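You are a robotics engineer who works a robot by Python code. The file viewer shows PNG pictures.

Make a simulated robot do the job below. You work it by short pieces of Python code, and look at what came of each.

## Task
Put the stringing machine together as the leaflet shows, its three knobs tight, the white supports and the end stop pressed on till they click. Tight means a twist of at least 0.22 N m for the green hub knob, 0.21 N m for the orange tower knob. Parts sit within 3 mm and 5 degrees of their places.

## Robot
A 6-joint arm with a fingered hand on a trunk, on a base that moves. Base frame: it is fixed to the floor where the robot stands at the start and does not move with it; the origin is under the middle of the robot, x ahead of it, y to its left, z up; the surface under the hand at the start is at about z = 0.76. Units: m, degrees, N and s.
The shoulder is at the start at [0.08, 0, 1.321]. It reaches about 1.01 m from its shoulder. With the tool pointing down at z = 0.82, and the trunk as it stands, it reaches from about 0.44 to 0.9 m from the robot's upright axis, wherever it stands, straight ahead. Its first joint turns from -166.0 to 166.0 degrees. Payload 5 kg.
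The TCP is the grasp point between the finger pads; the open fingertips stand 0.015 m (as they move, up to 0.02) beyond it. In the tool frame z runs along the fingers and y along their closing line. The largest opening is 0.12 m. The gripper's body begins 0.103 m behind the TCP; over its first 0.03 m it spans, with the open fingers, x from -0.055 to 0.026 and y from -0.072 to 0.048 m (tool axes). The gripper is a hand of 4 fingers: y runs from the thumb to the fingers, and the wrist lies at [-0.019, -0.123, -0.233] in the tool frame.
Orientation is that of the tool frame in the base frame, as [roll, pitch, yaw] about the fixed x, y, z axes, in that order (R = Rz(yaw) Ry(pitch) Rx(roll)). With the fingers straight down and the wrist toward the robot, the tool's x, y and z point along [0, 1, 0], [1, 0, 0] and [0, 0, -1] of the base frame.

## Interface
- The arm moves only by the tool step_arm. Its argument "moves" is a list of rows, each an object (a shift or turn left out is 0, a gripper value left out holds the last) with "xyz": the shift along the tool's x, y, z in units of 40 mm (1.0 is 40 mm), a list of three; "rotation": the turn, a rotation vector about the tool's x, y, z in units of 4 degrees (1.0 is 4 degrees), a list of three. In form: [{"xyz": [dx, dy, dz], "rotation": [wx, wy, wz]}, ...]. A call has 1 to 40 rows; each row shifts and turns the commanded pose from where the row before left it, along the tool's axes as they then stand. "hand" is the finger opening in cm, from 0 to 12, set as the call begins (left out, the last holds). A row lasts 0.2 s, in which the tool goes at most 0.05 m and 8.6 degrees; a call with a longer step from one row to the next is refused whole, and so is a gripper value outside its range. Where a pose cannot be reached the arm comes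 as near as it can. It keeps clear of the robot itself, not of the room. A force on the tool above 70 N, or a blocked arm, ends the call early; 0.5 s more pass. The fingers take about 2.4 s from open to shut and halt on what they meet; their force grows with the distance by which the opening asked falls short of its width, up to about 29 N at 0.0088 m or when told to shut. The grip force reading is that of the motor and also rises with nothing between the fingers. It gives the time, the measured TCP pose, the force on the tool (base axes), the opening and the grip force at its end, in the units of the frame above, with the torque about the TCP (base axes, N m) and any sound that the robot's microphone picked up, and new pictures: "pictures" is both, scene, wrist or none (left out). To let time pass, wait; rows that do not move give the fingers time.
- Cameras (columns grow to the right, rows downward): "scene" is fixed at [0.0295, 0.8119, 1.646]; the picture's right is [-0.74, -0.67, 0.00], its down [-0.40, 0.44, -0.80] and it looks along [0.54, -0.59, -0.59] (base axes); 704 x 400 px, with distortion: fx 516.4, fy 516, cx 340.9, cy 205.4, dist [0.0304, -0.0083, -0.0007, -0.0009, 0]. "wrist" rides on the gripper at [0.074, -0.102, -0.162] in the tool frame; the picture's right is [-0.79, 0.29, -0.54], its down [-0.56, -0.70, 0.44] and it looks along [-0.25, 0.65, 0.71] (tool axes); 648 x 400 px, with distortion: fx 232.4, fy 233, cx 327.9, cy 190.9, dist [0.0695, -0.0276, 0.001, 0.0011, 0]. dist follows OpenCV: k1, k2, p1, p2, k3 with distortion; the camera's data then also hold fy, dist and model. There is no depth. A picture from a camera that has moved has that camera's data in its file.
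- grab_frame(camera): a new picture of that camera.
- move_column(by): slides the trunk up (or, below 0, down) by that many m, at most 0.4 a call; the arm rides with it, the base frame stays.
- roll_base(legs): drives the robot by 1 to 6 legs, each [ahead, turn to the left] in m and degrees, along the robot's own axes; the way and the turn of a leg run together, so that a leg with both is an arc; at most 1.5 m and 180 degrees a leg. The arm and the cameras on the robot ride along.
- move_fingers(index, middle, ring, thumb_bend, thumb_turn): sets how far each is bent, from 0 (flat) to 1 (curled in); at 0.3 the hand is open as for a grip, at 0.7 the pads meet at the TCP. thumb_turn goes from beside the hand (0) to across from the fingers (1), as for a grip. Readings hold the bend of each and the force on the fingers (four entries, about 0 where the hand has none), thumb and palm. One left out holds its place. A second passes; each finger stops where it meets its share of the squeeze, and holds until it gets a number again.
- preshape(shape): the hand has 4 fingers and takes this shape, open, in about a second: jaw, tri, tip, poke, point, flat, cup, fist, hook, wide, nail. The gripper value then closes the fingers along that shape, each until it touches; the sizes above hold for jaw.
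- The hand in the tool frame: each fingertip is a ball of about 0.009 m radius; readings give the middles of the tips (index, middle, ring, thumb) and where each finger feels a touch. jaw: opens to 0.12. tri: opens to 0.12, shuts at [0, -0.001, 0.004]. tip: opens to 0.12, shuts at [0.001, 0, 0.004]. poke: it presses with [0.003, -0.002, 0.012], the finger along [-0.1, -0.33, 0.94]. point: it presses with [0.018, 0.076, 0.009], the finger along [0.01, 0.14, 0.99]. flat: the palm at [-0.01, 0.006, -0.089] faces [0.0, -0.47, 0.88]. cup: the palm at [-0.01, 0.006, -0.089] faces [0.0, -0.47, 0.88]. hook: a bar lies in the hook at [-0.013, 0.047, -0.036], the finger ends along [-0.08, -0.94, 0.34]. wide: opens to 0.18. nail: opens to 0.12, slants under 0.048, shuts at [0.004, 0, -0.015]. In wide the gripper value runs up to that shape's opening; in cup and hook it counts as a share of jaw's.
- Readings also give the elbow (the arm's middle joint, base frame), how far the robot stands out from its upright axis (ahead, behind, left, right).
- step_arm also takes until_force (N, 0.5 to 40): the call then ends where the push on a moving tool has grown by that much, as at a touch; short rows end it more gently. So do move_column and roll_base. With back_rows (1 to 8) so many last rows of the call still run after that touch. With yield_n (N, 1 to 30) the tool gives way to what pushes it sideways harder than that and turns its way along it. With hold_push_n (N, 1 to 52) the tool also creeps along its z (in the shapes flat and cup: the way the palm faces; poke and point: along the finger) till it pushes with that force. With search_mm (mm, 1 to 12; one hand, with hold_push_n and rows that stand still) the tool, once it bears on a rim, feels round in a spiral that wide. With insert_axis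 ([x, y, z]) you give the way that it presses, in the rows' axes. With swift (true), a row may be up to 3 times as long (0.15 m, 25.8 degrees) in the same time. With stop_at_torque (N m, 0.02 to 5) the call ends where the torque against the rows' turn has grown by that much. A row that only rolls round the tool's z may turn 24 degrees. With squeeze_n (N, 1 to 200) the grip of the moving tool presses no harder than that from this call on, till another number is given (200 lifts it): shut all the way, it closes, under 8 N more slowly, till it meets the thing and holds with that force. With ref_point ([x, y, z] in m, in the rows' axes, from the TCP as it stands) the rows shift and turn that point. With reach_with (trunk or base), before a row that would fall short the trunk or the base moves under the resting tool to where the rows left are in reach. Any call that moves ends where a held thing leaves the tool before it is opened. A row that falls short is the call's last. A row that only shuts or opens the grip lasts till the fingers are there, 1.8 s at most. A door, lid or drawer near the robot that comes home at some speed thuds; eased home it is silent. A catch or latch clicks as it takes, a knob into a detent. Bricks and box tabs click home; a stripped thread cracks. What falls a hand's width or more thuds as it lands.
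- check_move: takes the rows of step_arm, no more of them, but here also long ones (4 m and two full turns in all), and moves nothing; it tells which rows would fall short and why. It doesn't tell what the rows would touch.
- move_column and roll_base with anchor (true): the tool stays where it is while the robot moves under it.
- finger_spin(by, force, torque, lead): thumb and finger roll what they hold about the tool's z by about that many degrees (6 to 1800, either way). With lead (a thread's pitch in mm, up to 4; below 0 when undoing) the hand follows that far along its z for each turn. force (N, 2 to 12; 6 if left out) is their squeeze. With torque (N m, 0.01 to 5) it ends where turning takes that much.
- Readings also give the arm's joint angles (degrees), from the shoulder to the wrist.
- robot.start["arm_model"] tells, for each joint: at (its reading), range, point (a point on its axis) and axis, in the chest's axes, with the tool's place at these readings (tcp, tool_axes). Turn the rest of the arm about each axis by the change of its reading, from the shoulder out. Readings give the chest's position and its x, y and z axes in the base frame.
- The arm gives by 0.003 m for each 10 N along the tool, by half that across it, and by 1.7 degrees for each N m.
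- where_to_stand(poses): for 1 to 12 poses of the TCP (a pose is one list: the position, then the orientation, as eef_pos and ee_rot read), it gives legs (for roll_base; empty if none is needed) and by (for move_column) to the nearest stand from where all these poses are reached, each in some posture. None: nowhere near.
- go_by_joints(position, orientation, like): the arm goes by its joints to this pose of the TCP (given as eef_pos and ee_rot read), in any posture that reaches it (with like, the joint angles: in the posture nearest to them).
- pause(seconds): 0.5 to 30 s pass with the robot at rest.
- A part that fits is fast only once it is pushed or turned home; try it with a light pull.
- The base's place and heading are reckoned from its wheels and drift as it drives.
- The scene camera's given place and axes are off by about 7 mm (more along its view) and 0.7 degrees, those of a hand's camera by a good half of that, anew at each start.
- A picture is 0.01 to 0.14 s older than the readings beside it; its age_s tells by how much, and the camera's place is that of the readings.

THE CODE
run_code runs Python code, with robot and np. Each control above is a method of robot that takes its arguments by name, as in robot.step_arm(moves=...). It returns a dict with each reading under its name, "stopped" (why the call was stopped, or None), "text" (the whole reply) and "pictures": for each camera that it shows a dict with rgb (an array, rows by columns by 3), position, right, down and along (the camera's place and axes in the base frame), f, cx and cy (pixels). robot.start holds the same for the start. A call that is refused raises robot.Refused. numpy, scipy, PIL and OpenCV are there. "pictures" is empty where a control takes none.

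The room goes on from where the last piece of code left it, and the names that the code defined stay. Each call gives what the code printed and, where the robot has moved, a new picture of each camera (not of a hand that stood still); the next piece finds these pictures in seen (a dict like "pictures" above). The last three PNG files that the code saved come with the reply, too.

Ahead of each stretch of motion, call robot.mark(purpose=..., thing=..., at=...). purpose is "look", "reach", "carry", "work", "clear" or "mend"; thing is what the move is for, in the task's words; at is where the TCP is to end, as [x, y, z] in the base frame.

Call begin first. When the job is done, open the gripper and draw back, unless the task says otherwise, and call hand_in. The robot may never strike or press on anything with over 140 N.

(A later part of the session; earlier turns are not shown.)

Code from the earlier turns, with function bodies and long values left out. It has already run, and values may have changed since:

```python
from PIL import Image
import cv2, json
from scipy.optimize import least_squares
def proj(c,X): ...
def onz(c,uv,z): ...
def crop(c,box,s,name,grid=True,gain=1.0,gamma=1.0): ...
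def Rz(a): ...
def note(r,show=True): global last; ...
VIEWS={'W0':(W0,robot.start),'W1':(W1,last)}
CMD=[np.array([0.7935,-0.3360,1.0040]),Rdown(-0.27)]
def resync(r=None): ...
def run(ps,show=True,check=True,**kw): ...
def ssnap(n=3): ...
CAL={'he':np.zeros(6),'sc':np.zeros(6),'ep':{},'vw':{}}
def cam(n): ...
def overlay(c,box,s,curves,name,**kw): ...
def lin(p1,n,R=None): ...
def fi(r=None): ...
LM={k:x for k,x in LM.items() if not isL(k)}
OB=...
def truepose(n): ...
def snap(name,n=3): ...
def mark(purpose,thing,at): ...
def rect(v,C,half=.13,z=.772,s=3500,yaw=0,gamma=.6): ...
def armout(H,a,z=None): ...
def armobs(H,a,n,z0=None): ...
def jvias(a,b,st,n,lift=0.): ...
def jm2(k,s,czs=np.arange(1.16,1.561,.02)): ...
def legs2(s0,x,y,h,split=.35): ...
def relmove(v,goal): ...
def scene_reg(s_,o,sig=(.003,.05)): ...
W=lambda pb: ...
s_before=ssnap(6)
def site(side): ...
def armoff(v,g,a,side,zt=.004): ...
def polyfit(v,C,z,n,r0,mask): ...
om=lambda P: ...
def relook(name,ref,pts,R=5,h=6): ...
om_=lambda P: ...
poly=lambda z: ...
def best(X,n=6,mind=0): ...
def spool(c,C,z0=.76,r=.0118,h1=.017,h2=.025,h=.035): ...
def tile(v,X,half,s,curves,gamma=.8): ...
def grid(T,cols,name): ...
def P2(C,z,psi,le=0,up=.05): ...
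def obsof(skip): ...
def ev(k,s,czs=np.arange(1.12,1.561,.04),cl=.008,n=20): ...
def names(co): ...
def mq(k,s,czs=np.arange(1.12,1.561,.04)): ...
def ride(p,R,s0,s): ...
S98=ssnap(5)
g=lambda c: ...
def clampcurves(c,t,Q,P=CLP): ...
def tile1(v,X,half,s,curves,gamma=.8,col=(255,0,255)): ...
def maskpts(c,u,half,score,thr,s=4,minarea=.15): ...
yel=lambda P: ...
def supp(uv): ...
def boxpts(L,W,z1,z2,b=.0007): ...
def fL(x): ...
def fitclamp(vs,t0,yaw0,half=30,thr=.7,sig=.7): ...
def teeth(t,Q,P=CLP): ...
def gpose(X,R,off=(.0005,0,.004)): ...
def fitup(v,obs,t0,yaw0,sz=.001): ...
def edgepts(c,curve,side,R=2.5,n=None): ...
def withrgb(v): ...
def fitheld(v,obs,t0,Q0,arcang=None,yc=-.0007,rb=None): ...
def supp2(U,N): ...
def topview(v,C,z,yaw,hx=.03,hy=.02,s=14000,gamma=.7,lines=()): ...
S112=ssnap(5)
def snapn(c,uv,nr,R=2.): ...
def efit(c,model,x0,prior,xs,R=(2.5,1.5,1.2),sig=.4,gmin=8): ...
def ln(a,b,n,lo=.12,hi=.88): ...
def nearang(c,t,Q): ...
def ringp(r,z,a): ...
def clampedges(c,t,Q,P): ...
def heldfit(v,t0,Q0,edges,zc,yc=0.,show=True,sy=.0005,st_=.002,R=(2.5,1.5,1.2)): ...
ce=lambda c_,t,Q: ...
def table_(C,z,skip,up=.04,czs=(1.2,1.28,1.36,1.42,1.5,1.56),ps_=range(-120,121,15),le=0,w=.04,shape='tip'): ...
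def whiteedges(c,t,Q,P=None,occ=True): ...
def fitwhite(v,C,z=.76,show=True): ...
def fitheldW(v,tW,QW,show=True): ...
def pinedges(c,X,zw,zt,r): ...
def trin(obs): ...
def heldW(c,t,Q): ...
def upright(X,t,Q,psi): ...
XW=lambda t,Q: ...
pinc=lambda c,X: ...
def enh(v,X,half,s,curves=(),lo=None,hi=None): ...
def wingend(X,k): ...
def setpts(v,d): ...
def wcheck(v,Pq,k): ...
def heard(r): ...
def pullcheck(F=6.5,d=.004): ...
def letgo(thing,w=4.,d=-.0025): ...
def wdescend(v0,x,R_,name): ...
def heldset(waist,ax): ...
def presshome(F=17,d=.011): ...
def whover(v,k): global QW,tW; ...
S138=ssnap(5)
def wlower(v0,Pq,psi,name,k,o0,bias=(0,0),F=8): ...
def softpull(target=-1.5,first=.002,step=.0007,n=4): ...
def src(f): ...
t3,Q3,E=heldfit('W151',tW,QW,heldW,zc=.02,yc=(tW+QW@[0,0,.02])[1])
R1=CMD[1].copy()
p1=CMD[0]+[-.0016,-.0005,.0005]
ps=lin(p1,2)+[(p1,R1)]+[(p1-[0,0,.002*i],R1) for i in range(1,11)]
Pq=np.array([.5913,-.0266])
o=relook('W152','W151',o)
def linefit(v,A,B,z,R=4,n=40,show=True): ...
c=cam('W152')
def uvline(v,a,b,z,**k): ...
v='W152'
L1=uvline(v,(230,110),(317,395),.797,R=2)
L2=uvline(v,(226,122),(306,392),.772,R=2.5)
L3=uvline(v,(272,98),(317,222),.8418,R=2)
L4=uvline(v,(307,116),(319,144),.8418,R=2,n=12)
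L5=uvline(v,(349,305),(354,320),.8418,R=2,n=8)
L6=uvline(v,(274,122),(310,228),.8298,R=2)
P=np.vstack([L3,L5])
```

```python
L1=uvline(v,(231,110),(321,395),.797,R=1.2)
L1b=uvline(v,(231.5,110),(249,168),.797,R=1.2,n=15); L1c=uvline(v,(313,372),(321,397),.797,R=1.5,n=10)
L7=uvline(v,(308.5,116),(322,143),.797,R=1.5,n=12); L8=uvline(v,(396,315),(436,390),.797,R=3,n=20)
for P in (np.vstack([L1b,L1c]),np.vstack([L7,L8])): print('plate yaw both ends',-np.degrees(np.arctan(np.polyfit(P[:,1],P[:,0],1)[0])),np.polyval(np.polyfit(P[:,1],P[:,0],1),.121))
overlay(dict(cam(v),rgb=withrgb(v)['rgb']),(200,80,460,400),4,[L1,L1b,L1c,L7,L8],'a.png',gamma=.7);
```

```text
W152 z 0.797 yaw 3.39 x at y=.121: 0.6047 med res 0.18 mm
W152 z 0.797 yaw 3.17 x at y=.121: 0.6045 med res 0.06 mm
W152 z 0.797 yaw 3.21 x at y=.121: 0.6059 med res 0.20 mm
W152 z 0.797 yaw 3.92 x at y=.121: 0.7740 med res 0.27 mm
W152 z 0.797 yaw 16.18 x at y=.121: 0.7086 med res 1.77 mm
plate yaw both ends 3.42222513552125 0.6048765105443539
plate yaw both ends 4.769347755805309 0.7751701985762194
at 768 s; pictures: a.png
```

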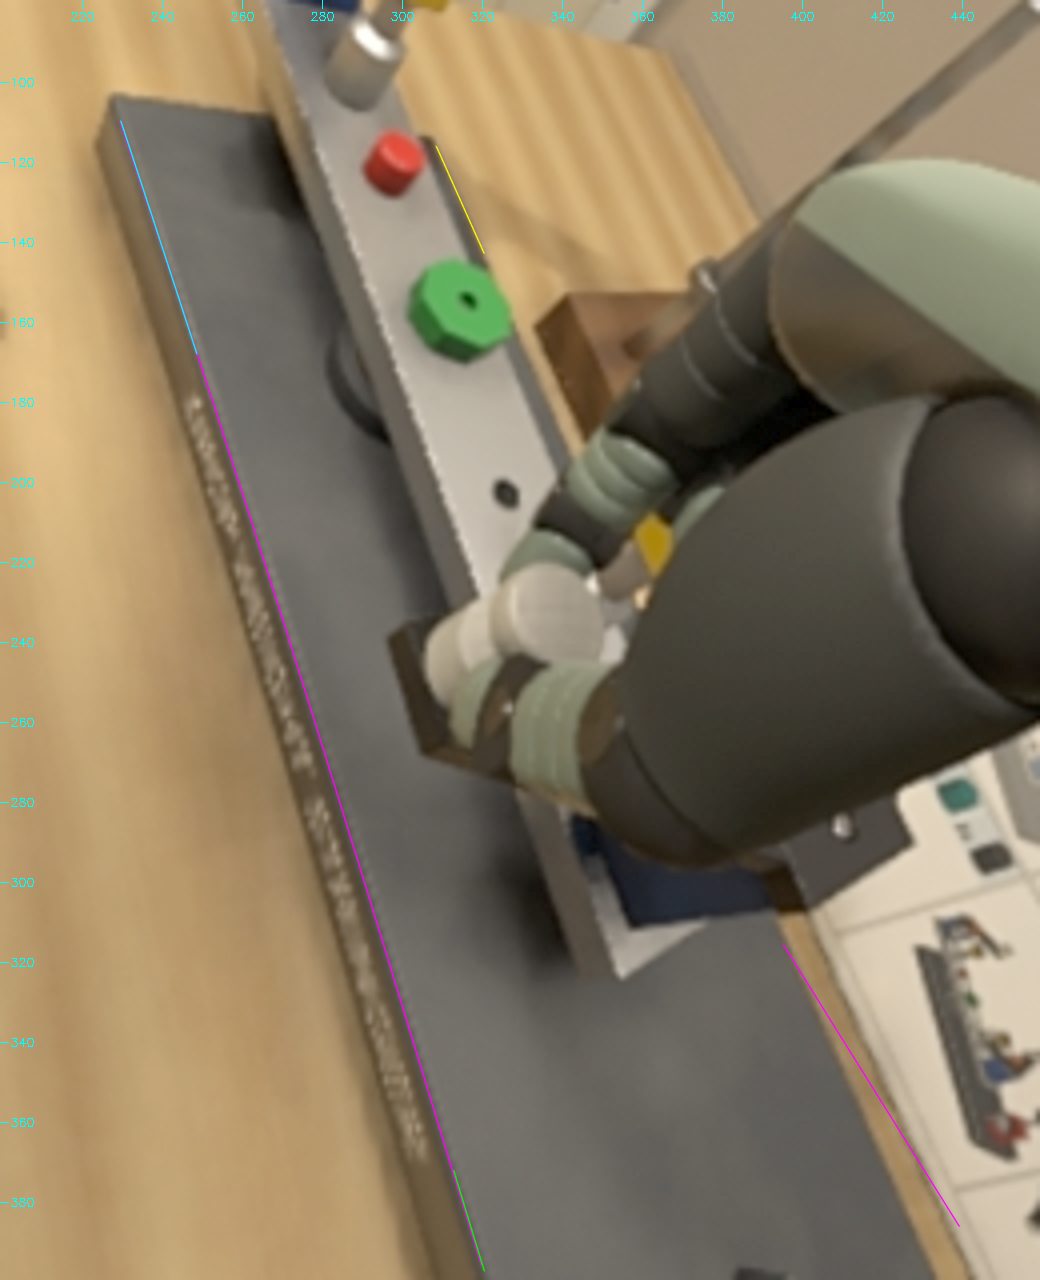

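```python
def baryaw(v,ref='W152'):
    "bar and plate directions in view v, started from the lines known in the world"
    a=linefit(v,L3[0,:2],L3[-1,:2],.8418,R=3); b=linefit(v,L6[0,:2],L6[-1,:2],.8298,R=2.5); c_=linefit(v,L1[0,:2],L1[-1,:2],.797,R=1.2); d=linefit(v,L2[0,:2],L2[-1,:2],.772,R=2)
    return [a,b,c_,d]
resync(); p0=CMD[0].copy(); R0=CMD[1].copy()
p1=p0+[.0034,-.0022,0]
mark('mend','bar',p1)
r=run(lin(p1,4,Rz(1.3)@R0)+[(p1,Rz(1.3)@R0)]*2,until_force=6); fi()
snap('W153'); CAL['vw']['W153']=CAL['vw']['W152'].copy()
Ls=baryaw('W153')
overlay(dict(cam('W153'),rgb=withrgb('W153')['rgb']),(200,40,400,400),3,Ls,'a.png',gamma=.7);
```

```text
t 769.9 pos [0.595, -0.0325, 0.9498] rot [179.2, -0.8, 138.5] F [-2.6, 2.1, 0.8] T [0.07, -0.07, 0.04] w 0.0156 ff 20.3 q [-21.3, -5.8, 0.0, 110.7, 34.1, -87.9, -60.9] stop stopped in row 6: the force on the tool changed by as much as was asked; the commanded pose now lies on the row's line, as far along as the tool got
{'mean force': [-2.6, 3.51, -1.76], 'touch': [[0.002, 0.0128, 0.0035], None, None, [0.0019, -0.0099, 0.0012]], "joints allow a turn about the tool's z of": [140.0, -50.0], 'stopped in row 6': "the force on the tool changed by as much as was asked; the commanded pose now lies on the row's line, as far along as the tool got"}
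   tips [0.002, 0.0163, 0.0043] [-0.0107, -0.002, -0.0698] [0.002, -0.0141, 0.0035] forces [20.7, 0.0, 0.0, 0.1, 20.4, 0.0] bend [0.65, 1.0, 1.0, 0.66, 1.0]
W153 z 0.8418 yaw 1.97 x at y=.121: 0.6601 med res 0.17 mm
W153 z 0.8298 yaw 1.92 x at y=.121: 0.6554 med res 0.13 mm
W153 z 0.797 yaw 3.28 x at y=.121: 0.6057 med res 0.22 mm
W153 z 0.772 yaw 3.23 x at y=.121: 0.6018 med res 0.16 mm
at 770 s; pictures: scene, wrist, a.png
```

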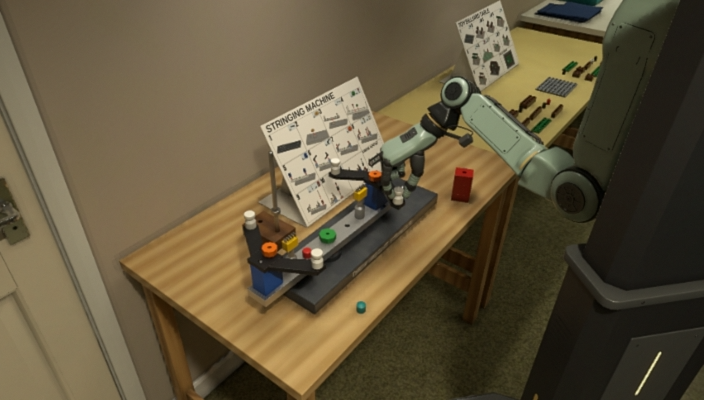

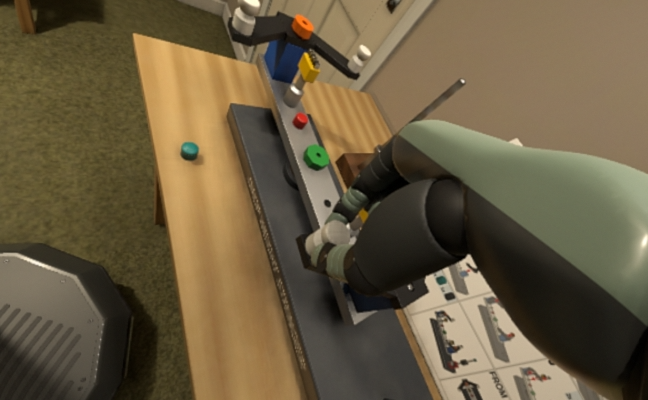

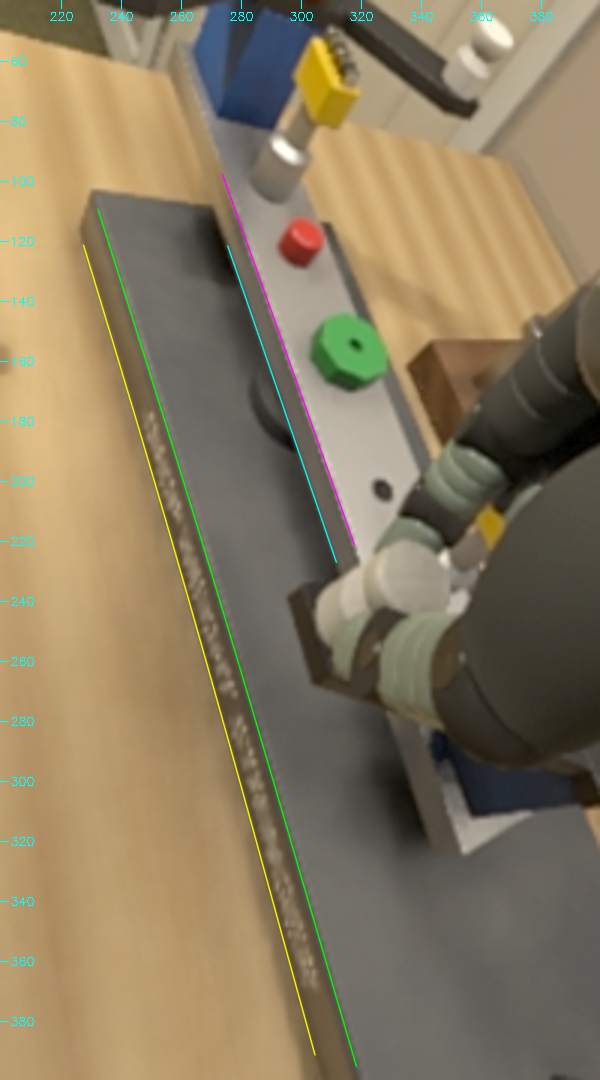

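```python
S={k:v for k,v in globals().items() if isinstance(v,dict) and 'rgb' in v and getattr(v['rgb'],'shape',(0,0))[1]==704}
S154=ssnap(6)
T=[]
for k in ['S33','cs2','s2','cs3','s_before','S98','S99','S112','S138','S154']:
    im=crop(globals()[k],(235,235,345,325),4,None,grid=False); cv2.putText(im,k,(10,20),0,.6,(0,255,0),2); T.append(im)
grid(T,4,'a.png')
def shift(a,b,box):
    x0,y0,x1,y1=box; A=g(a)[y0:y1,x0:x1].astype(np.float32); W=np.array([[1,0,x0],[0,1,y0]],np.float32)
    try: cc,W=cv2.findTransformECC(A,g(b).astype(np.float32),W,cv2.MOTION_TRANSLATION,(3,100,1e-5),None,1); return (W[:,2]-[x0,y0]).round(2),round(cc,3)
    except Exception as e: return None
for k in ['S33','cs2','s2','cs3','s_before','S98','S99','S112','S138']:
    print(k,'bar end',shift(S154,globals()[k],(246,284,284,308)),'plate corner',shift(S154,globals()[k],(300,295,330,316)),'red pin',shift(S154,globals()[k],(300,245,314,260)))
```

```text
S33 bar end (array([-10.08,   9.16]), 0.389) plate corner (array([ 0.01, -0.02]), 0.996) red pin (array([ 0.73, -0.63]), 0.812)
cs2 bar end (array([1.84, 0.93]), 0.976) plate corner (array([-0.  , -0.04]), 0.996) red pin (array([ 4.66, -3.75]), 0.551)
s2 bar end (array([1.73, 0.99]), 0.983) plate corner (array([-0.01, -0.04]), 0.996) red pin (array([0.53, 0.32]), 0.864)
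cs3 bar end (array([2.21, 1.25]), 0.976) plate corner (array([-0.02, -0.05]), 0.996) red pin (array([ 0.78, -0.34]), 0.811)
s_before bar end (array([1.72, 0.99]), 0.983) plate corner (array([-0.02, -0.03]), 0.996) red pin (array([0.51, 0.32]), 0.862)
S98 bar end (array([0.83, 0.57]), 0.986) plate corner (array([ 0.09, -0.17]), 0.988) red pin (array([0.55, 0.25]), 0.855)
S99 bar end (array([0.76, 0.61]), 0.988) plate corner (array([-0.01, -0.02]), 0.996) red pin (array([0.51, 0.3 ]), 0.856)
S112 bar end (array([0.63, 0.44]), 0.991) plate corner (array([ 0.08, -0.02]), 0.998) red pin (array([0.45, 0.16]), 0.845)
S138 bar end (array([ 0.09, -0.05]), 0.997) plate corner (array([ 0.08, -0.01]), 0.999) red pin (array([0.78, 0.39]), 0.395)
at 770 s; pictures: a.png
```

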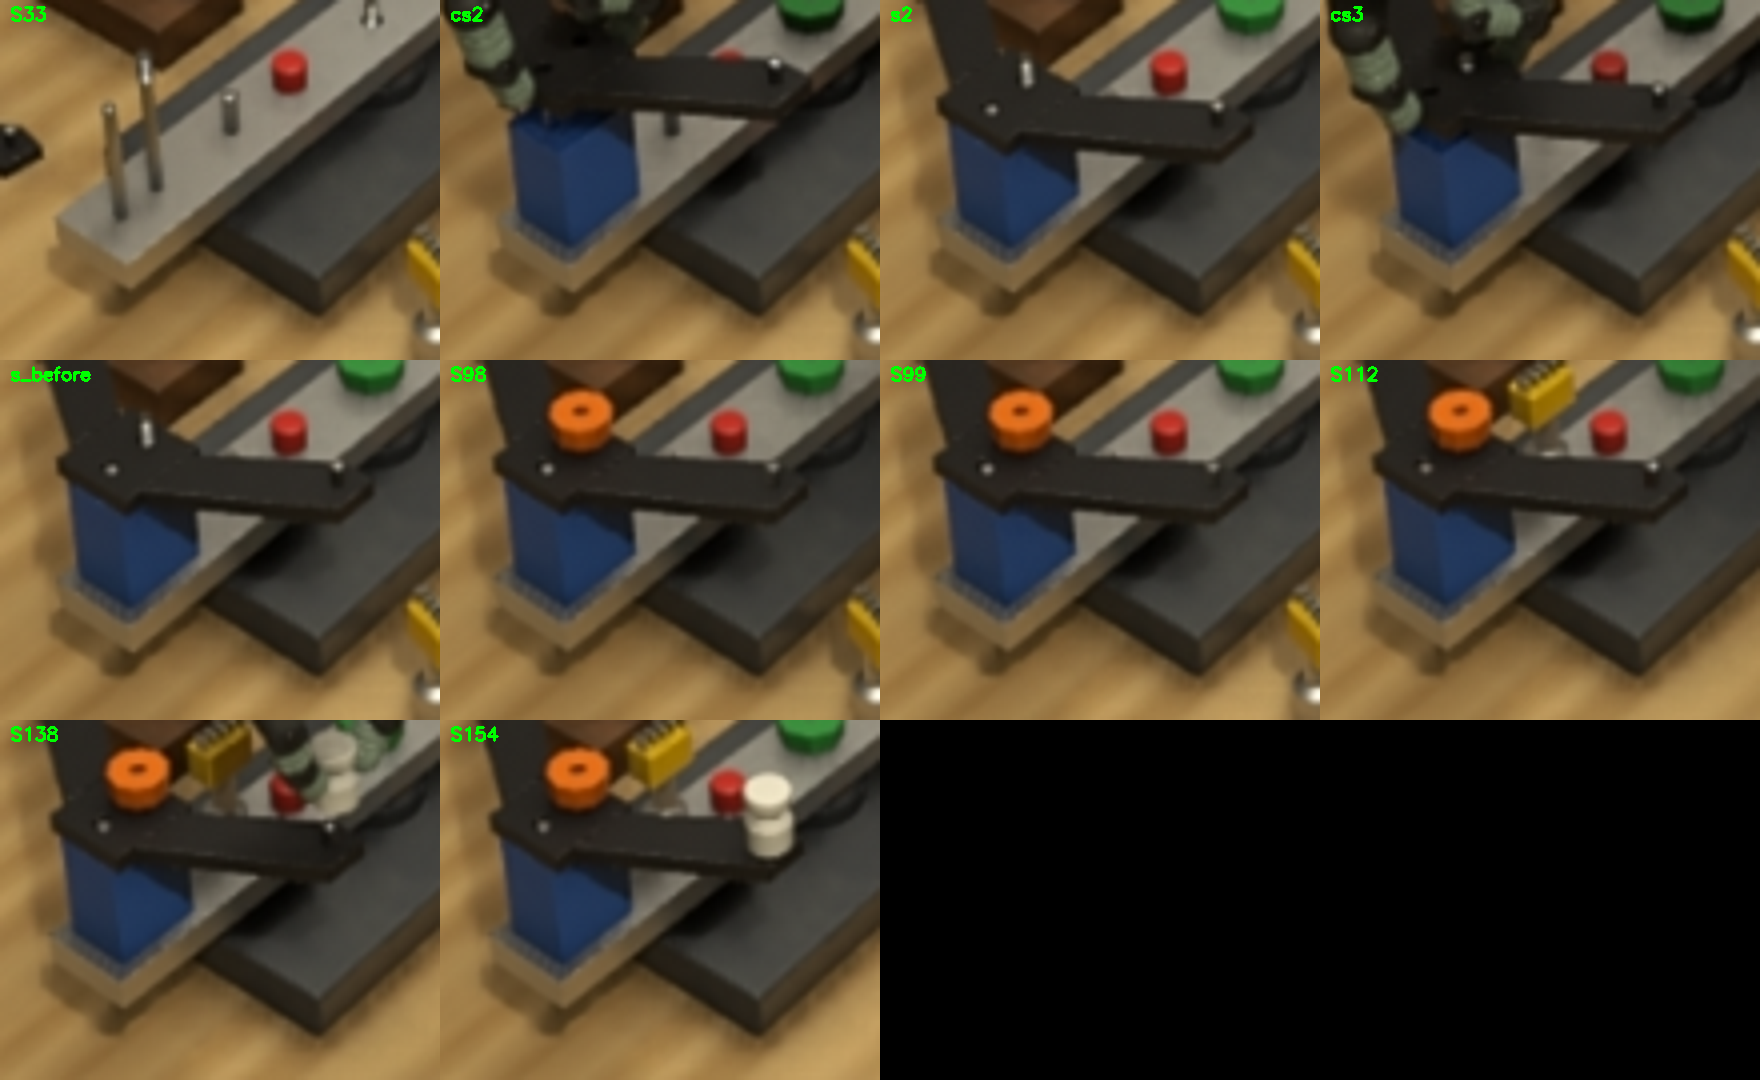

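```python
def baroff(name):
    snap(name); CAL['vw'][name]=CAL['vw']['W152'].copy()
    def yw(L): return -np.degrees(np.arctan((L[-1,0]-L[0,0])/(L[-1,1]-L[0,1])))
    global L3,L6,L1,L2
    L3=linefit(name,L3[0,:2],L3[-1,:2],.8418,R=2.5,show=False); L6=linefit(name,L6[0,:2],L6[-1,:2],.8298,R=2,show=False)
    L2=linefit(name,L2[0,:2],L2[-1,:2],.772,R=2,show=False); L1=linefit(name,L1[0,:2],L1[-1,:2],.797,R=1.2,show=False)
    a=[yw(L) for L in (L3,L6,L1,L2)]; d=(a[2]+a[3]-a[0]-a[1])/2; print(name,np.round(a,2),'bar off %.2f'%d); return d
L3,L6,L1,L2=Ls
u=np.array([.86,-.51,0])
for i in range(3):
    p1=CMD[0]+u*(.003 if i==0 else .002)+[0,0,-.0005]
    r=run(lin(p1,2)+[(p1,CMD[1].copy())]*2,show=False); F=np.array(r.get('mean force',r['wrist_force'])); print(F,r['eef_pos'],r['wrist_torque'])
    d=baroff('W154')
    if d<.5 or np.linalg.norm(F[:2])>11 or 'heard' in r or r['stopped']: break
overlay(dict(cam('W154'),rgb=withrgb('W154')['rgb']),(200,40,400,400),3,[L3,L6,L1,L2],'a.png',gamma=.7);
```

```text
{'mean force': [-6.19, 3.45, 2.31], 'touch': [[0.002, 0.0116, 0.0038], None, None, [0.0018, -0.0103, 0.0014]], "joints allow a turn about the tool's z of": [140.0, -50.0]}
[-6.19  3.45  2.31] [0.5954, -0.0326, 0.9497] [0.08, -0.05, 0.04]
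W154 [1.98 1.97 3.3  3.29] bar off 1.32
{'mean force': [-9.32, 5.76, 3.4], 'touch': [[0.0014, 0.0118, 0.0043], None, None, [0.0025, -0.0104, 0.0006]], "joints allow a turn about the tool's z of": [140.0, -50.0]}
[-9.32  5.76  3.4 ] [0.5966, -0.0332, 0.9482] [0.04, -0.03, 0.05]
W154 [2.08 2.1  3.38 3.32] bar off 1.26
{'mean force': [-11.99, 6.76, 5.97], 'touch': [[0.0021, 0.0105, 0.0044], None, None, [0.0031, -0.0107, 0.0019]], "joints allow a turn about the tool's z of": [140.0, -50.0]}
[-11.99   6.76   5.97] [0.5971, -0.0334, 0.948] [0.04, -0.01, 0.07]
W154 [1.94 1.91 3.31 3.71] bar off 1.58
at 773 s; pictures: scene, wrist, a.png
```

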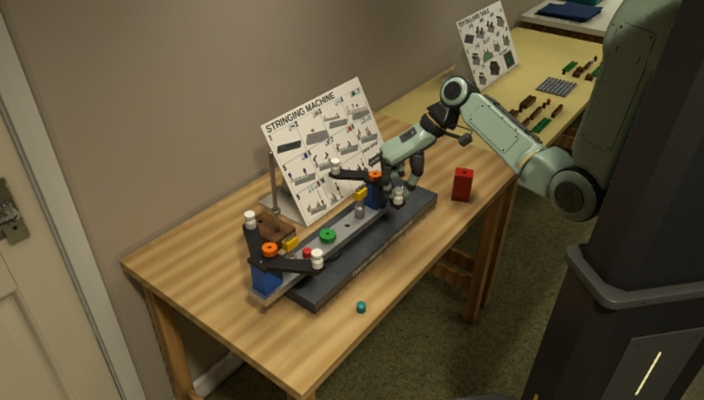

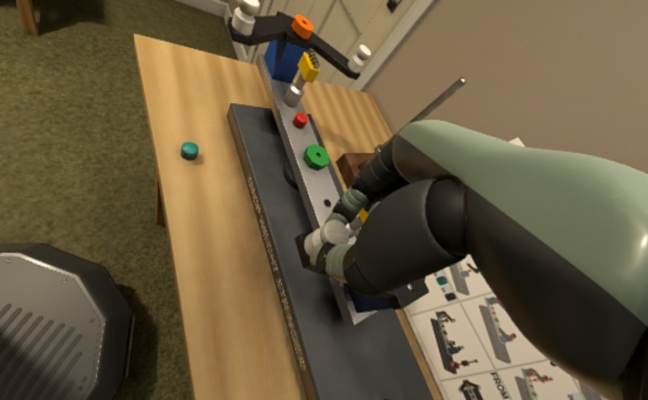

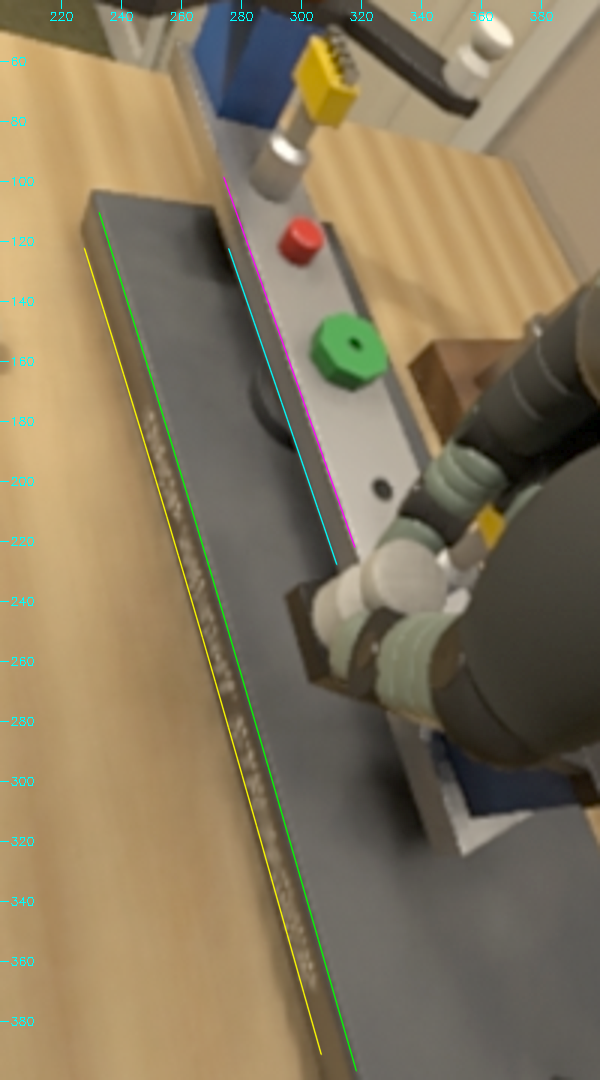

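```python
S155=ssnap(6)
for nm,b in (('bar end',(246,284,284,308)),('plate corner',(300,295,330,316)),('plate right',(415,186,442,210)),('LF white',(308,246,328,272)),('knobR',(366,168,384,184)),('RB white',(328,156,346,176))):
    print(nm,shift(S154,S155,b),shift(S154,S138,b),shift(S154,S112,b),shift(S154,S98,b),shift(S154,s_before,b))
a=crop(withrgb('W152'),(280,200,380,300),8,None,gamma=.7); b=crop(withrgb('W154'),(280,200,380,300),8,None,gamma=.7)
Image.fromarray(np.hstack([a,b])).save('a.png')
```

```text
bar end (array([0.02, 0.01]), 0.999) (array([ 0.09, -0.05]), 0.997) (array([0.63, 0.44]), 0.991) (array([0.83, 0.57]), 0.986) (array([1.72, 0.99]), 0.983)
plate corner (array([-0., -0.]), 1.0) (array([ 0.08, -0.01]), 0.999) (array([ 0.08, -0.02]), 0.998) (array([ 0.09, -0.17]), 0.988) (array([-0.02, -0.03]), 0.996)
plate right (array([-0.01, -0.01]), 1.0) (array([0.32, 0.43]), 0.939) (array([0.01, 0.11]), 0.974) (array([-0.04,  0.15]), 0.961) (array([0.04, 0.07]), 0.985)
LF white (array([ 0.03, -0.  ]), 1.0) (array([ 2.62, -8.87]), 0.707) (array([ 0.41, -0.61]), 0.696) (array([-0.83, -4.07]), 0.723) (array([ 0.49, -1.69]), 0.693)
knobR (array([-0.11, -0.01]), 0.999) (array([0.3 , 0.12]), 0.938) (array([ 4.12, -1.24]), 0.816) (array([-0.2, -0.2]), 0.758) (array([ 0.39, -0.71]), 0.696)
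RB white (array([-0.02,  0.01]), 1.0) None (array([-7.99,  1.14]), 0.445) (array([-0.18, -0.83]), 0.8) (array([-0.92, -2.67]), 0.387)
at 773 s; pictures: a.png
```

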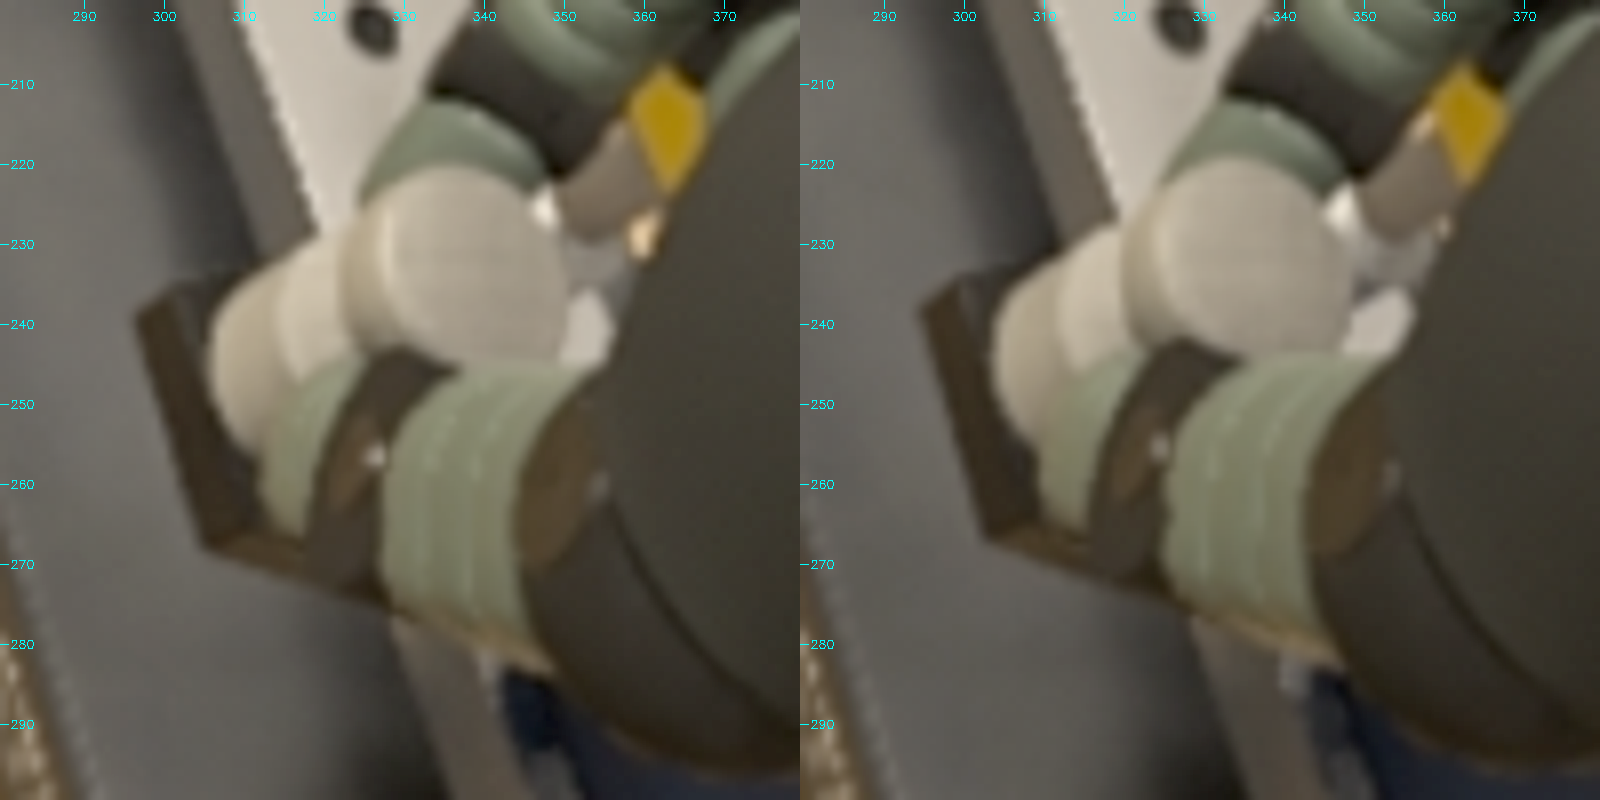

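```python
def edgeyaw(v,z,x0,yaw0,ys,dx=.004,dy=1.6,pol=None):
    "Hough-like search of a straight edge on plane z; returns yaw, x at y=.121, score"
    c=cam(v); G=cv2.GaussianBlur(withrgb(v)['rgb'].astype(np.float32),(0,0),.6)
    X=np.c_[x0-np.tan(np.radians(yaw0))*(ys-.121),ys,np.full(len(ys),z)]; U=proj(c,X); Ux=proj(c,X+[.001,0,0])-U
    dep=(X-c['position'])@np.array(c['along'])
    ok=(U[:,0]>8)&(U[:,0]<640)&(U[:,1]>8)&(U[:,1]<392)&(dep>.05)
    if ok.sum()<15: return None
    tg=np.gradient(U,axis=0); N=np.c_[tg[:,1],-tg[:,0]]; N/=np.linalg.norm(N,axis=1)[:,None]; k=(Ux*N).sum(1)
    ss=np.arange(-8,8.01,.1); q=(U[:,None]+ss[None,:,None]*Ux[:,None]).astype(np.float32)
    a=cv2.remap(G,(q[...,0]+.6*N[:,:1]).astype(np.float32),(q[...,1]+.6*N[:,1:]).astype(np.float32),cv2.INTER_LINEAR); b=cv2.remap(G,(q[...,0]-.6*N[:,:1]).astype(np.float32),(q[...,1]-.6*N[:,1:]).astype(np.float32),cv2.INTER_LINEAR)
    D=(a-b).mean(2)*np.sign(k)[:,None]*pol; D=np.clip(D,0,None); D=D/np.maximum(D.max(1,keepdims=True),8); D=D**3*ok[:,None]
    best=(0,)
    for dyw in np.arange(-dy,dy,.04):
        off=-np.radians(dyw)*(ys-.121)*1e3
        for d0 in np.arange(-dx,dx,.0002)*1e3:
            j=np.clip(np.round((off+d0+8)/.1).astype(int),0,160); s_=D[np.arange(len(ys)),j]
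            if s_.sum()>best[0]: best=(s_.sum(),yaw0+dyw,x0+d0/1e3,ys[s_>.6])
    if best[0]==0 or len(best[3])<5: return None
    return round(best[1],2),round(best[2],4),int(best[0]),round(best[3].std(),3)
for n in list(range(28,155)):
    v='W%d'%n
    if v not in VIEWS: continue
    try:
        a=edgeyaw(v,.8418,.659,2.8,np.linspace(-.11,.35,93),pol=1); b=edgeyaw(v,.772,.601,3.4,np.linspace(-.28,.26,109),pol=-1,dx=.005)
    except Exception as e: print(v,e); continue
    if a and b and a[2]>22 and b[2]>30: print(v,round(VIEWS[v][1].get('time',VIEWS[v][1].get('t',0))),a,b,'off %.2f'%(b[0]-a[0]))
```

```text
W28 152 (np.float64(4.12), np.float64(0.6576), 76, np.float64(0.14)) (np.float64(3.4), np.float64(0.6026), 40, np.float64(0.063)) off -0.72
code370:8: RuntimeWarning: invalid value encountered in divide
  tg=np.gradient(U,axis=0); N=np.c_[tg[:,1],-tg[:,0]]; N/=np.linalg.norm(N,axis=1)[:,None]; k=(Ux*N).sum(1)
W31 165 (np.float64(4.16), np.float64(0.6576), 86, np.float64(0.134)) (np.float64(3.44), np.float64(0.6024), 44, np.float64(0.068)) off -0.72
W32 172 (np.float64(3.0), np.float64(0.658), 86, np.float64(0.134)) (np.float64(3.52), np.float64(0.6028), 43, np.float64(0.068)) off 0.52
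W66 369 (np.float64(3.32), np.float64(0.6576), 39, np.float64(0.09)) (np.float64(1.84), np.float64(0.5986), 44, np.float64(0.104)) off -1.48
W67 370 (np.float64(3.48), np.float64(0.6578), 51, np.float64(0.089)) (np.float64(1.8), np.float64(0.5984), 43, np.float64(0.089)) off -1.68
W68 371 (np.float64(3.32), np.float64(0.6576), 50, np.float64(0.089)) (np.float64(2.36), np.float64(0.596), 44, np.float64(0.078)) off -0.96
W69 374 (np.float64(3.88), np.float64(0.6594), 42, np.float64(0.09)) (np.float64(1.8), np.float64(0.5982), 49, np.float64(0.11)) off -2.08
W70 376 (np.float64(3.6), np.float64(0.6594), 40, np.float64(0.081)) (np.float64(1.92), np.float64(0.597), 48, np.float64(0.098)) off -1.68
W75 401 (np.float64(3.68), np.float64(0.6556), 48, np.float64(0.129)) (np.float64(3.48), np.float64(0.599), 72, np.float64(0.149)) off -0.20
W76 402 (np.float64(3.84), np.float64(0.6552), 49, np.float64(0.125)) (np.float64(3.56), np.float64(0.599), 69, np.float64(0.145)) off -0.28
W78 409 (np.float64(3.64), np.float64(0.6576), 55, np.float64(0.116)) (np.float64(3.56), np.float64(0.601), 73, np.float64(0.151)) off -0.08
W93 513 (np.float64(4.0), np.float64(0.6572), 63, np.float64(0.123)) (np.float64(3.48), np.float64(0.6036), 63, np.float64(0.129)) off -0.52
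W94 514 (np.float64(4.0), np.float64(0.6574), 62, np.float64(0.119)) (np.float64(3.44), np.float64(0.6036), 64, np.float64(0.126)) off -0.56
W95 517 (np.float64(4.08), np.float64(0.657), 57, np.float64(0.109)) (np.float64(3.6), np.float64(0.6034), 62, np.float64(0.125)) off -0.48
W149 762 (np.float64(2.2), np.float64(0.6586), 48, np.float64(0.088)) (np.float64(3.2), np.float64(0.6006), 70, np.float64(0.109)) off 1.00
W150 764 (np.float64(2.16), np.float64(0.659), 52, np.float64(0.099)) (np.float64(3.32), np.float64(0.6004), 69, np.float64(0.114)) off 1.16
W151 765 (np.float64(2.16), np.float64(0.6588), 52, np.float64(0.099)) (np.float64(3.2), np.float64(0.6008), 70, np.float64(0.108)) off 1.04
W152 768 (np.float64(2.2), np.float64(0.659), 53, np.float64(0.11)) (np.float64(3.28), np.float64(0.6006), 71, np.float64(0.111)) off 1.08
W153 770 (np.float64(2.12), np.float64(0.6598), 53, np.float64(0.101)) (np.float64(3.2), np.float64(0.6016), 71, np.float64(0.112)) off 1.08
W154 773 (np.float64(2.0), np.float64(0.6602), 51, np.float64(0.107)) (np.float64(3.2), np.float64(0.6018), 71, np.float64(0.112)) off 1.20
at 773 s; pictures: none, as the robot has not moved
```

```python
for n in (28,31,32,33,35,40,45,50,55,60,66,70,75,78,80,84,88,92,93,95,96,97,98,99,100,101,102,104,106,109,110,112,115,119,123,129,133,138,143,146,149):
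    v='W%d'%n
    if v in VIEWS: r_=VIEWS[v][1]; print(v,round(r_.get('time',r_.get('t',0))),np.round(truepose(v)[0],3),r_['wrist_force'],end=' | ')
print()
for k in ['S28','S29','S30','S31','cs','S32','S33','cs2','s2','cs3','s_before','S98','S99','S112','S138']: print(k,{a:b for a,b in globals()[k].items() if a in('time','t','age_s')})
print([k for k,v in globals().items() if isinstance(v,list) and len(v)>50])
```

```text
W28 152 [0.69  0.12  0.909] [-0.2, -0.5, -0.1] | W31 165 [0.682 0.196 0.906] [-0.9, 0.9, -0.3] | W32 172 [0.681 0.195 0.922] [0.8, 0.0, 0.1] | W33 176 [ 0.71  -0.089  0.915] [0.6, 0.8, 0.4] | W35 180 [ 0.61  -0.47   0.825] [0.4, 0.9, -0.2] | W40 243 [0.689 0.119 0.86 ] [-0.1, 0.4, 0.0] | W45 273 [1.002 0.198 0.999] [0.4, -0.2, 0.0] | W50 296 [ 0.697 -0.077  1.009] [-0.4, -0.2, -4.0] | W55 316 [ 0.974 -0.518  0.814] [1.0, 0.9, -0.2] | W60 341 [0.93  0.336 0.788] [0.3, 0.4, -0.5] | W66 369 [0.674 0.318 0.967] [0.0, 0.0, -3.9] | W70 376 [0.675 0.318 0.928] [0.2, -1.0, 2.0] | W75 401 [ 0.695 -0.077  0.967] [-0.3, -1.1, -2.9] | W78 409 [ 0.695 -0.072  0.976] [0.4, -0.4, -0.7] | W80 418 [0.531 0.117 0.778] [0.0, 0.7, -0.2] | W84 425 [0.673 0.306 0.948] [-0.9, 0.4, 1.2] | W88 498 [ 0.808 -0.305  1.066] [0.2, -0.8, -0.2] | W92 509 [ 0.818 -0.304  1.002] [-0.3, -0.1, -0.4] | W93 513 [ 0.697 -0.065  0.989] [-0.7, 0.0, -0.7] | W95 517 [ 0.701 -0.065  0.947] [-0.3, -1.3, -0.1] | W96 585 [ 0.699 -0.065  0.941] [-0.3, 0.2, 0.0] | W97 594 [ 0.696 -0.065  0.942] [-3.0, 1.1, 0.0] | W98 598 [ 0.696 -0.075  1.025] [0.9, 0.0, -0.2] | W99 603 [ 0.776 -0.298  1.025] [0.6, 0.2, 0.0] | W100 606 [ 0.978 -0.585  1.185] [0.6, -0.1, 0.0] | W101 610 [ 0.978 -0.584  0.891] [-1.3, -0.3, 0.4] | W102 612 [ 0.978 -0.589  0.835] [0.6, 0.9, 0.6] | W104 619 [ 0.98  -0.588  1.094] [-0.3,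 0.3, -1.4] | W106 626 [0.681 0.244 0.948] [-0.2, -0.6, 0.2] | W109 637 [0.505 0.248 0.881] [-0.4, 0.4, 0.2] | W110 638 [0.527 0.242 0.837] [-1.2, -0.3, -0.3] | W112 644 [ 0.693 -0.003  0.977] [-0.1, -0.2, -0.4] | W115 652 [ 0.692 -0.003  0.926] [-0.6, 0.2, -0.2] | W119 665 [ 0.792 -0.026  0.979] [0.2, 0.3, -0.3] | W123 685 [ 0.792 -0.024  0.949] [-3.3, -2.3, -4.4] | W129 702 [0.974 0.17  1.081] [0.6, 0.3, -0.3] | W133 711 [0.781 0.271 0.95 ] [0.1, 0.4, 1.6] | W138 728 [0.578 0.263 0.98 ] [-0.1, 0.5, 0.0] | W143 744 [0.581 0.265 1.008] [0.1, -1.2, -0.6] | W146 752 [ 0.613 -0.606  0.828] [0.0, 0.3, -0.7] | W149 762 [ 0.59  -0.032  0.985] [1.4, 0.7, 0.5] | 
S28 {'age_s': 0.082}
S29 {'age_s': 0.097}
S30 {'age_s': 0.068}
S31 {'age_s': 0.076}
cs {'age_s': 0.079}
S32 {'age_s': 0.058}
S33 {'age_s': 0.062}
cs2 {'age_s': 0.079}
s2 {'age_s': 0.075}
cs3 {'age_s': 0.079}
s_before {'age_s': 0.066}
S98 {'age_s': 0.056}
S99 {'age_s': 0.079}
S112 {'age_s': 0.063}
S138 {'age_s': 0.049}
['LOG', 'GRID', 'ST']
at 773 s; pictures: none, as the robot has not moved
```

```python
r=robot.pause(seconds=5); note(r); print(r.get('mean force'),r.get('heard'))
S156=ssnap(6)
for nm,b in (('bar end',(246,284,284,308)),('plate corner',(300,295,330,316)),('plate right',(415,186,442,210)),('LF white',(308,246,328,272)),('knobR',(366,168,384,184)),('RB white',(328,156,346,176))):
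    print(nm,shift(S154,S156,b))
```

```text
t 777.8 pos [0.5968, -0.0333, 0.948] rot [179.3, -1.1, 138.5] F [-13.5, 6.5, 5.8] T [0.04, -0.02, -0.02] w 0.016 ff 20.0 q [-21.2, -5.3, 0.0, 110.0, 34.2, -88.2, -60.8] stop None
[-12.94, 6.97, 6.17] None
bar end (array([0.06, 0.06]), 0.998)
plate corner (array([-0.01, -0.02]), 1.0)
plate right (array([-0.01, -0.03]), 0.999)
LF white (array([0.08, 0.02]), 1.0)
knobR (array([-0.11, -0.03]), 0.999)
RB white (array([-0.08,  0.  ]), 0.999)
at 778 s; pictures: scene, wrist
```

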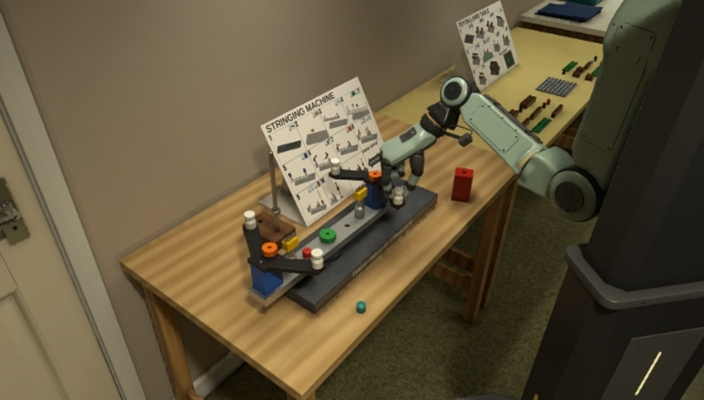

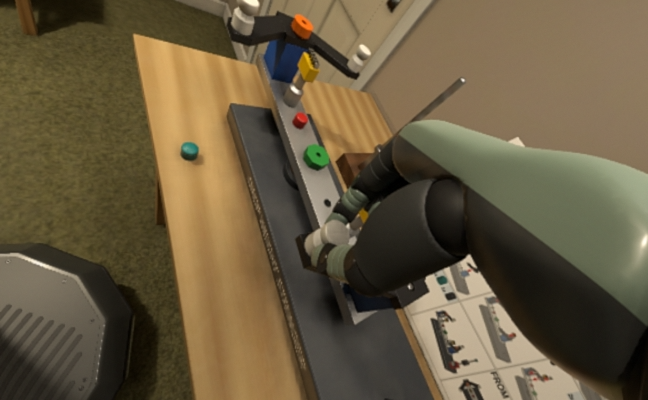

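```python
p1=CMD[0]-u*.0082+[0,0,.0012]
mark('work','white support',p1)
r=run(lin(p1,3)+[(p1,CMD[1].copy())]*2,show=False); print(r['eef_pos'],r.get('mean force'),r['wrist_force'],r.get('heard'))
```

```text
{'mean force': [-2.57, 2.16, -0.01], 'touch': [[0.0011, 0.0123, 0.0046], None, None, [0.0003, -0.0103, -0.0004]], "joints allow a turn about the tool's z of": [140.0, -50.0]}
[0.5935, -0.0319, 0.9482] [-2.57, 2.16, -0.01] [-0.8, 1.8, 0.2] None
at 779 s; pictures: scene, wrist
```

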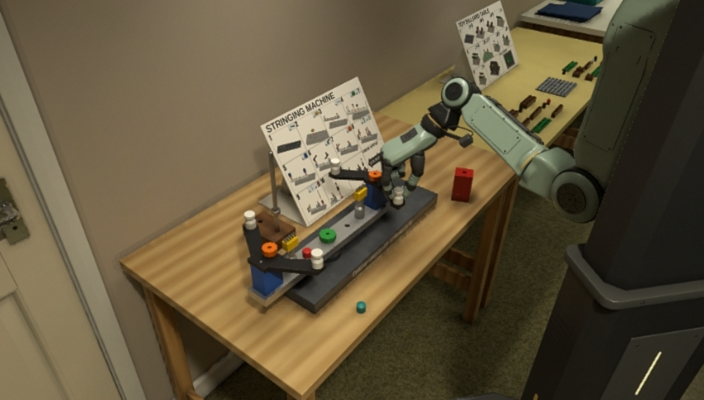

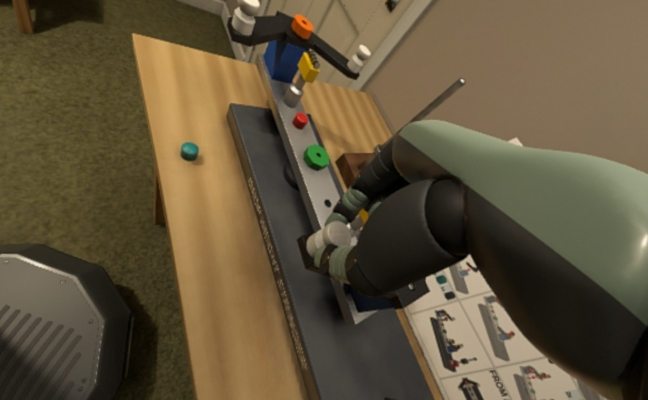

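```python
r=softpull(first=.0015)
snap('W155'); CAL['vw']['W155']=CAL['vw']['W152'].copy()
a=crop(withrgb('W152'),(285,215,365,285),10,None,gamma=.7); b=crop(withrgb('W155'),(285,215,365,285),10,None,gamma=.7)
Image.fromarray(np.hstack([a,b])).save('a.png')
```

```text
{'mean force': [-2.52, 1.28, -3.08], 'touch': [[0.0005, 0.0125, 0.0049], None, None, [-0.0005, -0.0097, -0.0001]], "joints allow a turn about the tool's z of": [140.0, -50.0]}
0 [-2.52, 1.28, -3.08] rose mm 0.2 None
at 780 s; pictures: scene, wrist, a.png
```

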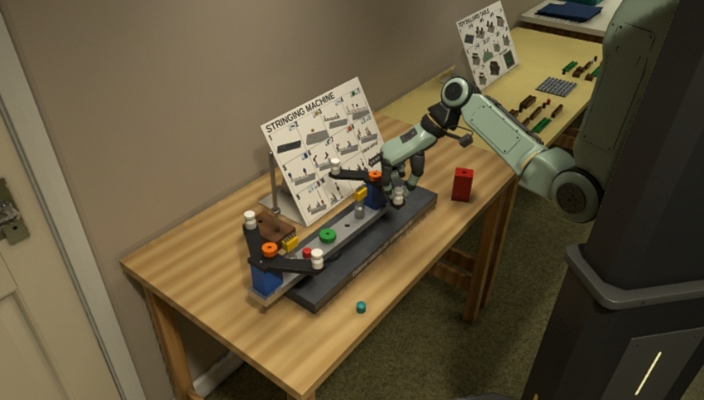

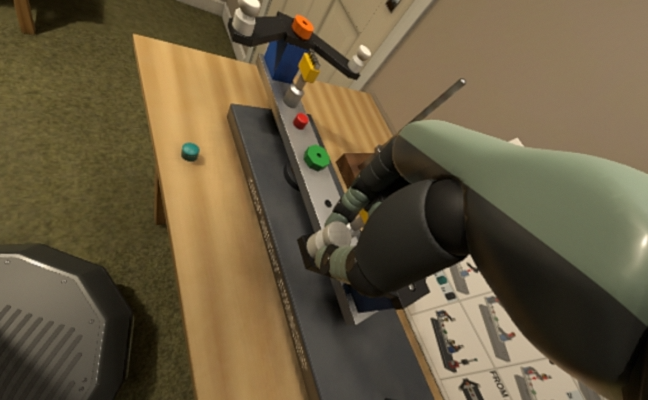

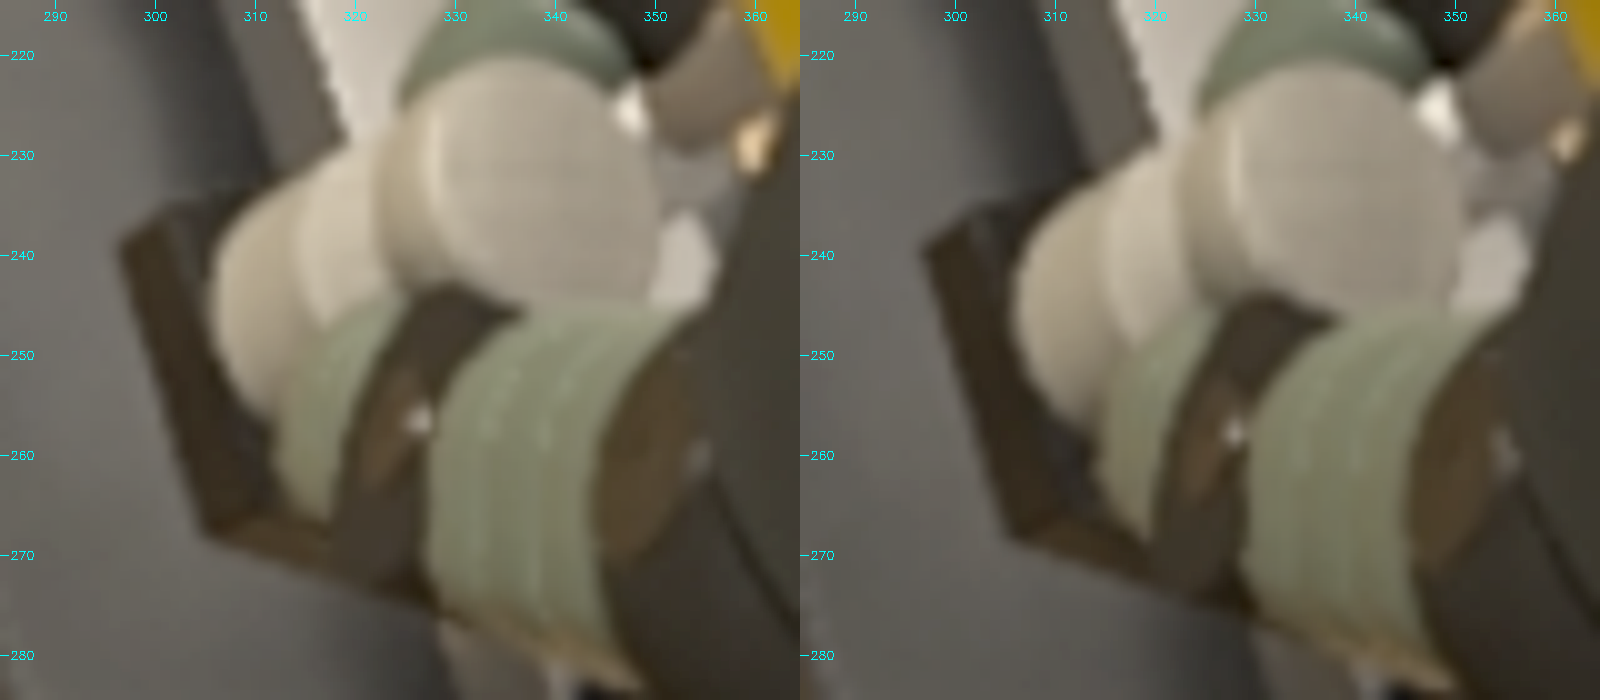

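```python
RED=np.array([.5946,-.358,.805])
T=[]
for v in best(RED)[:12] if False else ['W23','W35','W72','W73','W88','W92','W97','W99','W145','W146','W147','W148']:
    if v not in VIEWS: continue
    c=cam(v); u_=proj(c,RED)[0]
    if 0<u_[0]<648 and 0<u_[1]<400: T.append(tile1(v,RED,60,4,[],gamma=.7))
grid(T,4,'a.png'); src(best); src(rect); print(OB['red'],OB['drum'],OB['hpins']); print([k for k in LM if 'red' in k.lower() or 'pin' in k.lower() or 'drum' in k.lower()])
```

```text
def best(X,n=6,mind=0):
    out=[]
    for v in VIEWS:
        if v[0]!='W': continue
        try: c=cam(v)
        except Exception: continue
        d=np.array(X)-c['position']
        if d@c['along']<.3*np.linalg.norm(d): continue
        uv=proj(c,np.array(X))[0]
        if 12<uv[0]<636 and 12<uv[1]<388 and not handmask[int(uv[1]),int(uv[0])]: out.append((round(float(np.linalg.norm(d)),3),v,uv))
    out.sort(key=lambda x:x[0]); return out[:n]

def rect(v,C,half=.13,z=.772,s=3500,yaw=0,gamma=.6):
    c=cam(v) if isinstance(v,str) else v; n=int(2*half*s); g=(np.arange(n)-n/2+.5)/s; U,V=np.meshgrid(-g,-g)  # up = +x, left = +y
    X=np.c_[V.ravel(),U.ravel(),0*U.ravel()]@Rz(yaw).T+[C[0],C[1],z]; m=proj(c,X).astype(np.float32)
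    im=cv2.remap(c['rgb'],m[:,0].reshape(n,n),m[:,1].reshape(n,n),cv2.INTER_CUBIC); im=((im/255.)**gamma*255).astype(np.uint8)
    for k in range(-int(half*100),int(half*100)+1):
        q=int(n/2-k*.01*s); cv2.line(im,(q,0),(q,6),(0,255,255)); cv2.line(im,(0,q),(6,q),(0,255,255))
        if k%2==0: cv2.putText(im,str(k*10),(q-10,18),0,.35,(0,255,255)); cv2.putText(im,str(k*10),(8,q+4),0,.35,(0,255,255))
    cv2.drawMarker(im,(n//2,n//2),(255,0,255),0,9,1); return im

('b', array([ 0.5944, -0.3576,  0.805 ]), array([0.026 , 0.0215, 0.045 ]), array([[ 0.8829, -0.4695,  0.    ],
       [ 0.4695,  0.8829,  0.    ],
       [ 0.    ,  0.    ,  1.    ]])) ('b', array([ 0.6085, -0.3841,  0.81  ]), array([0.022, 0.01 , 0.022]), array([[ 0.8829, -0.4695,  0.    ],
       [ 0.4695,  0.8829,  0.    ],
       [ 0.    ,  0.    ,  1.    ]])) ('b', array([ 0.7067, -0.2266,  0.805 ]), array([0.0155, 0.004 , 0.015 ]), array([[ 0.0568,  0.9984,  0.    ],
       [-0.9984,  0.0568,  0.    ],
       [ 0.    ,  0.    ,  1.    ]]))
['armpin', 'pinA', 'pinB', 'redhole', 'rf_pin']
at 780 s; pictures: a.png
```

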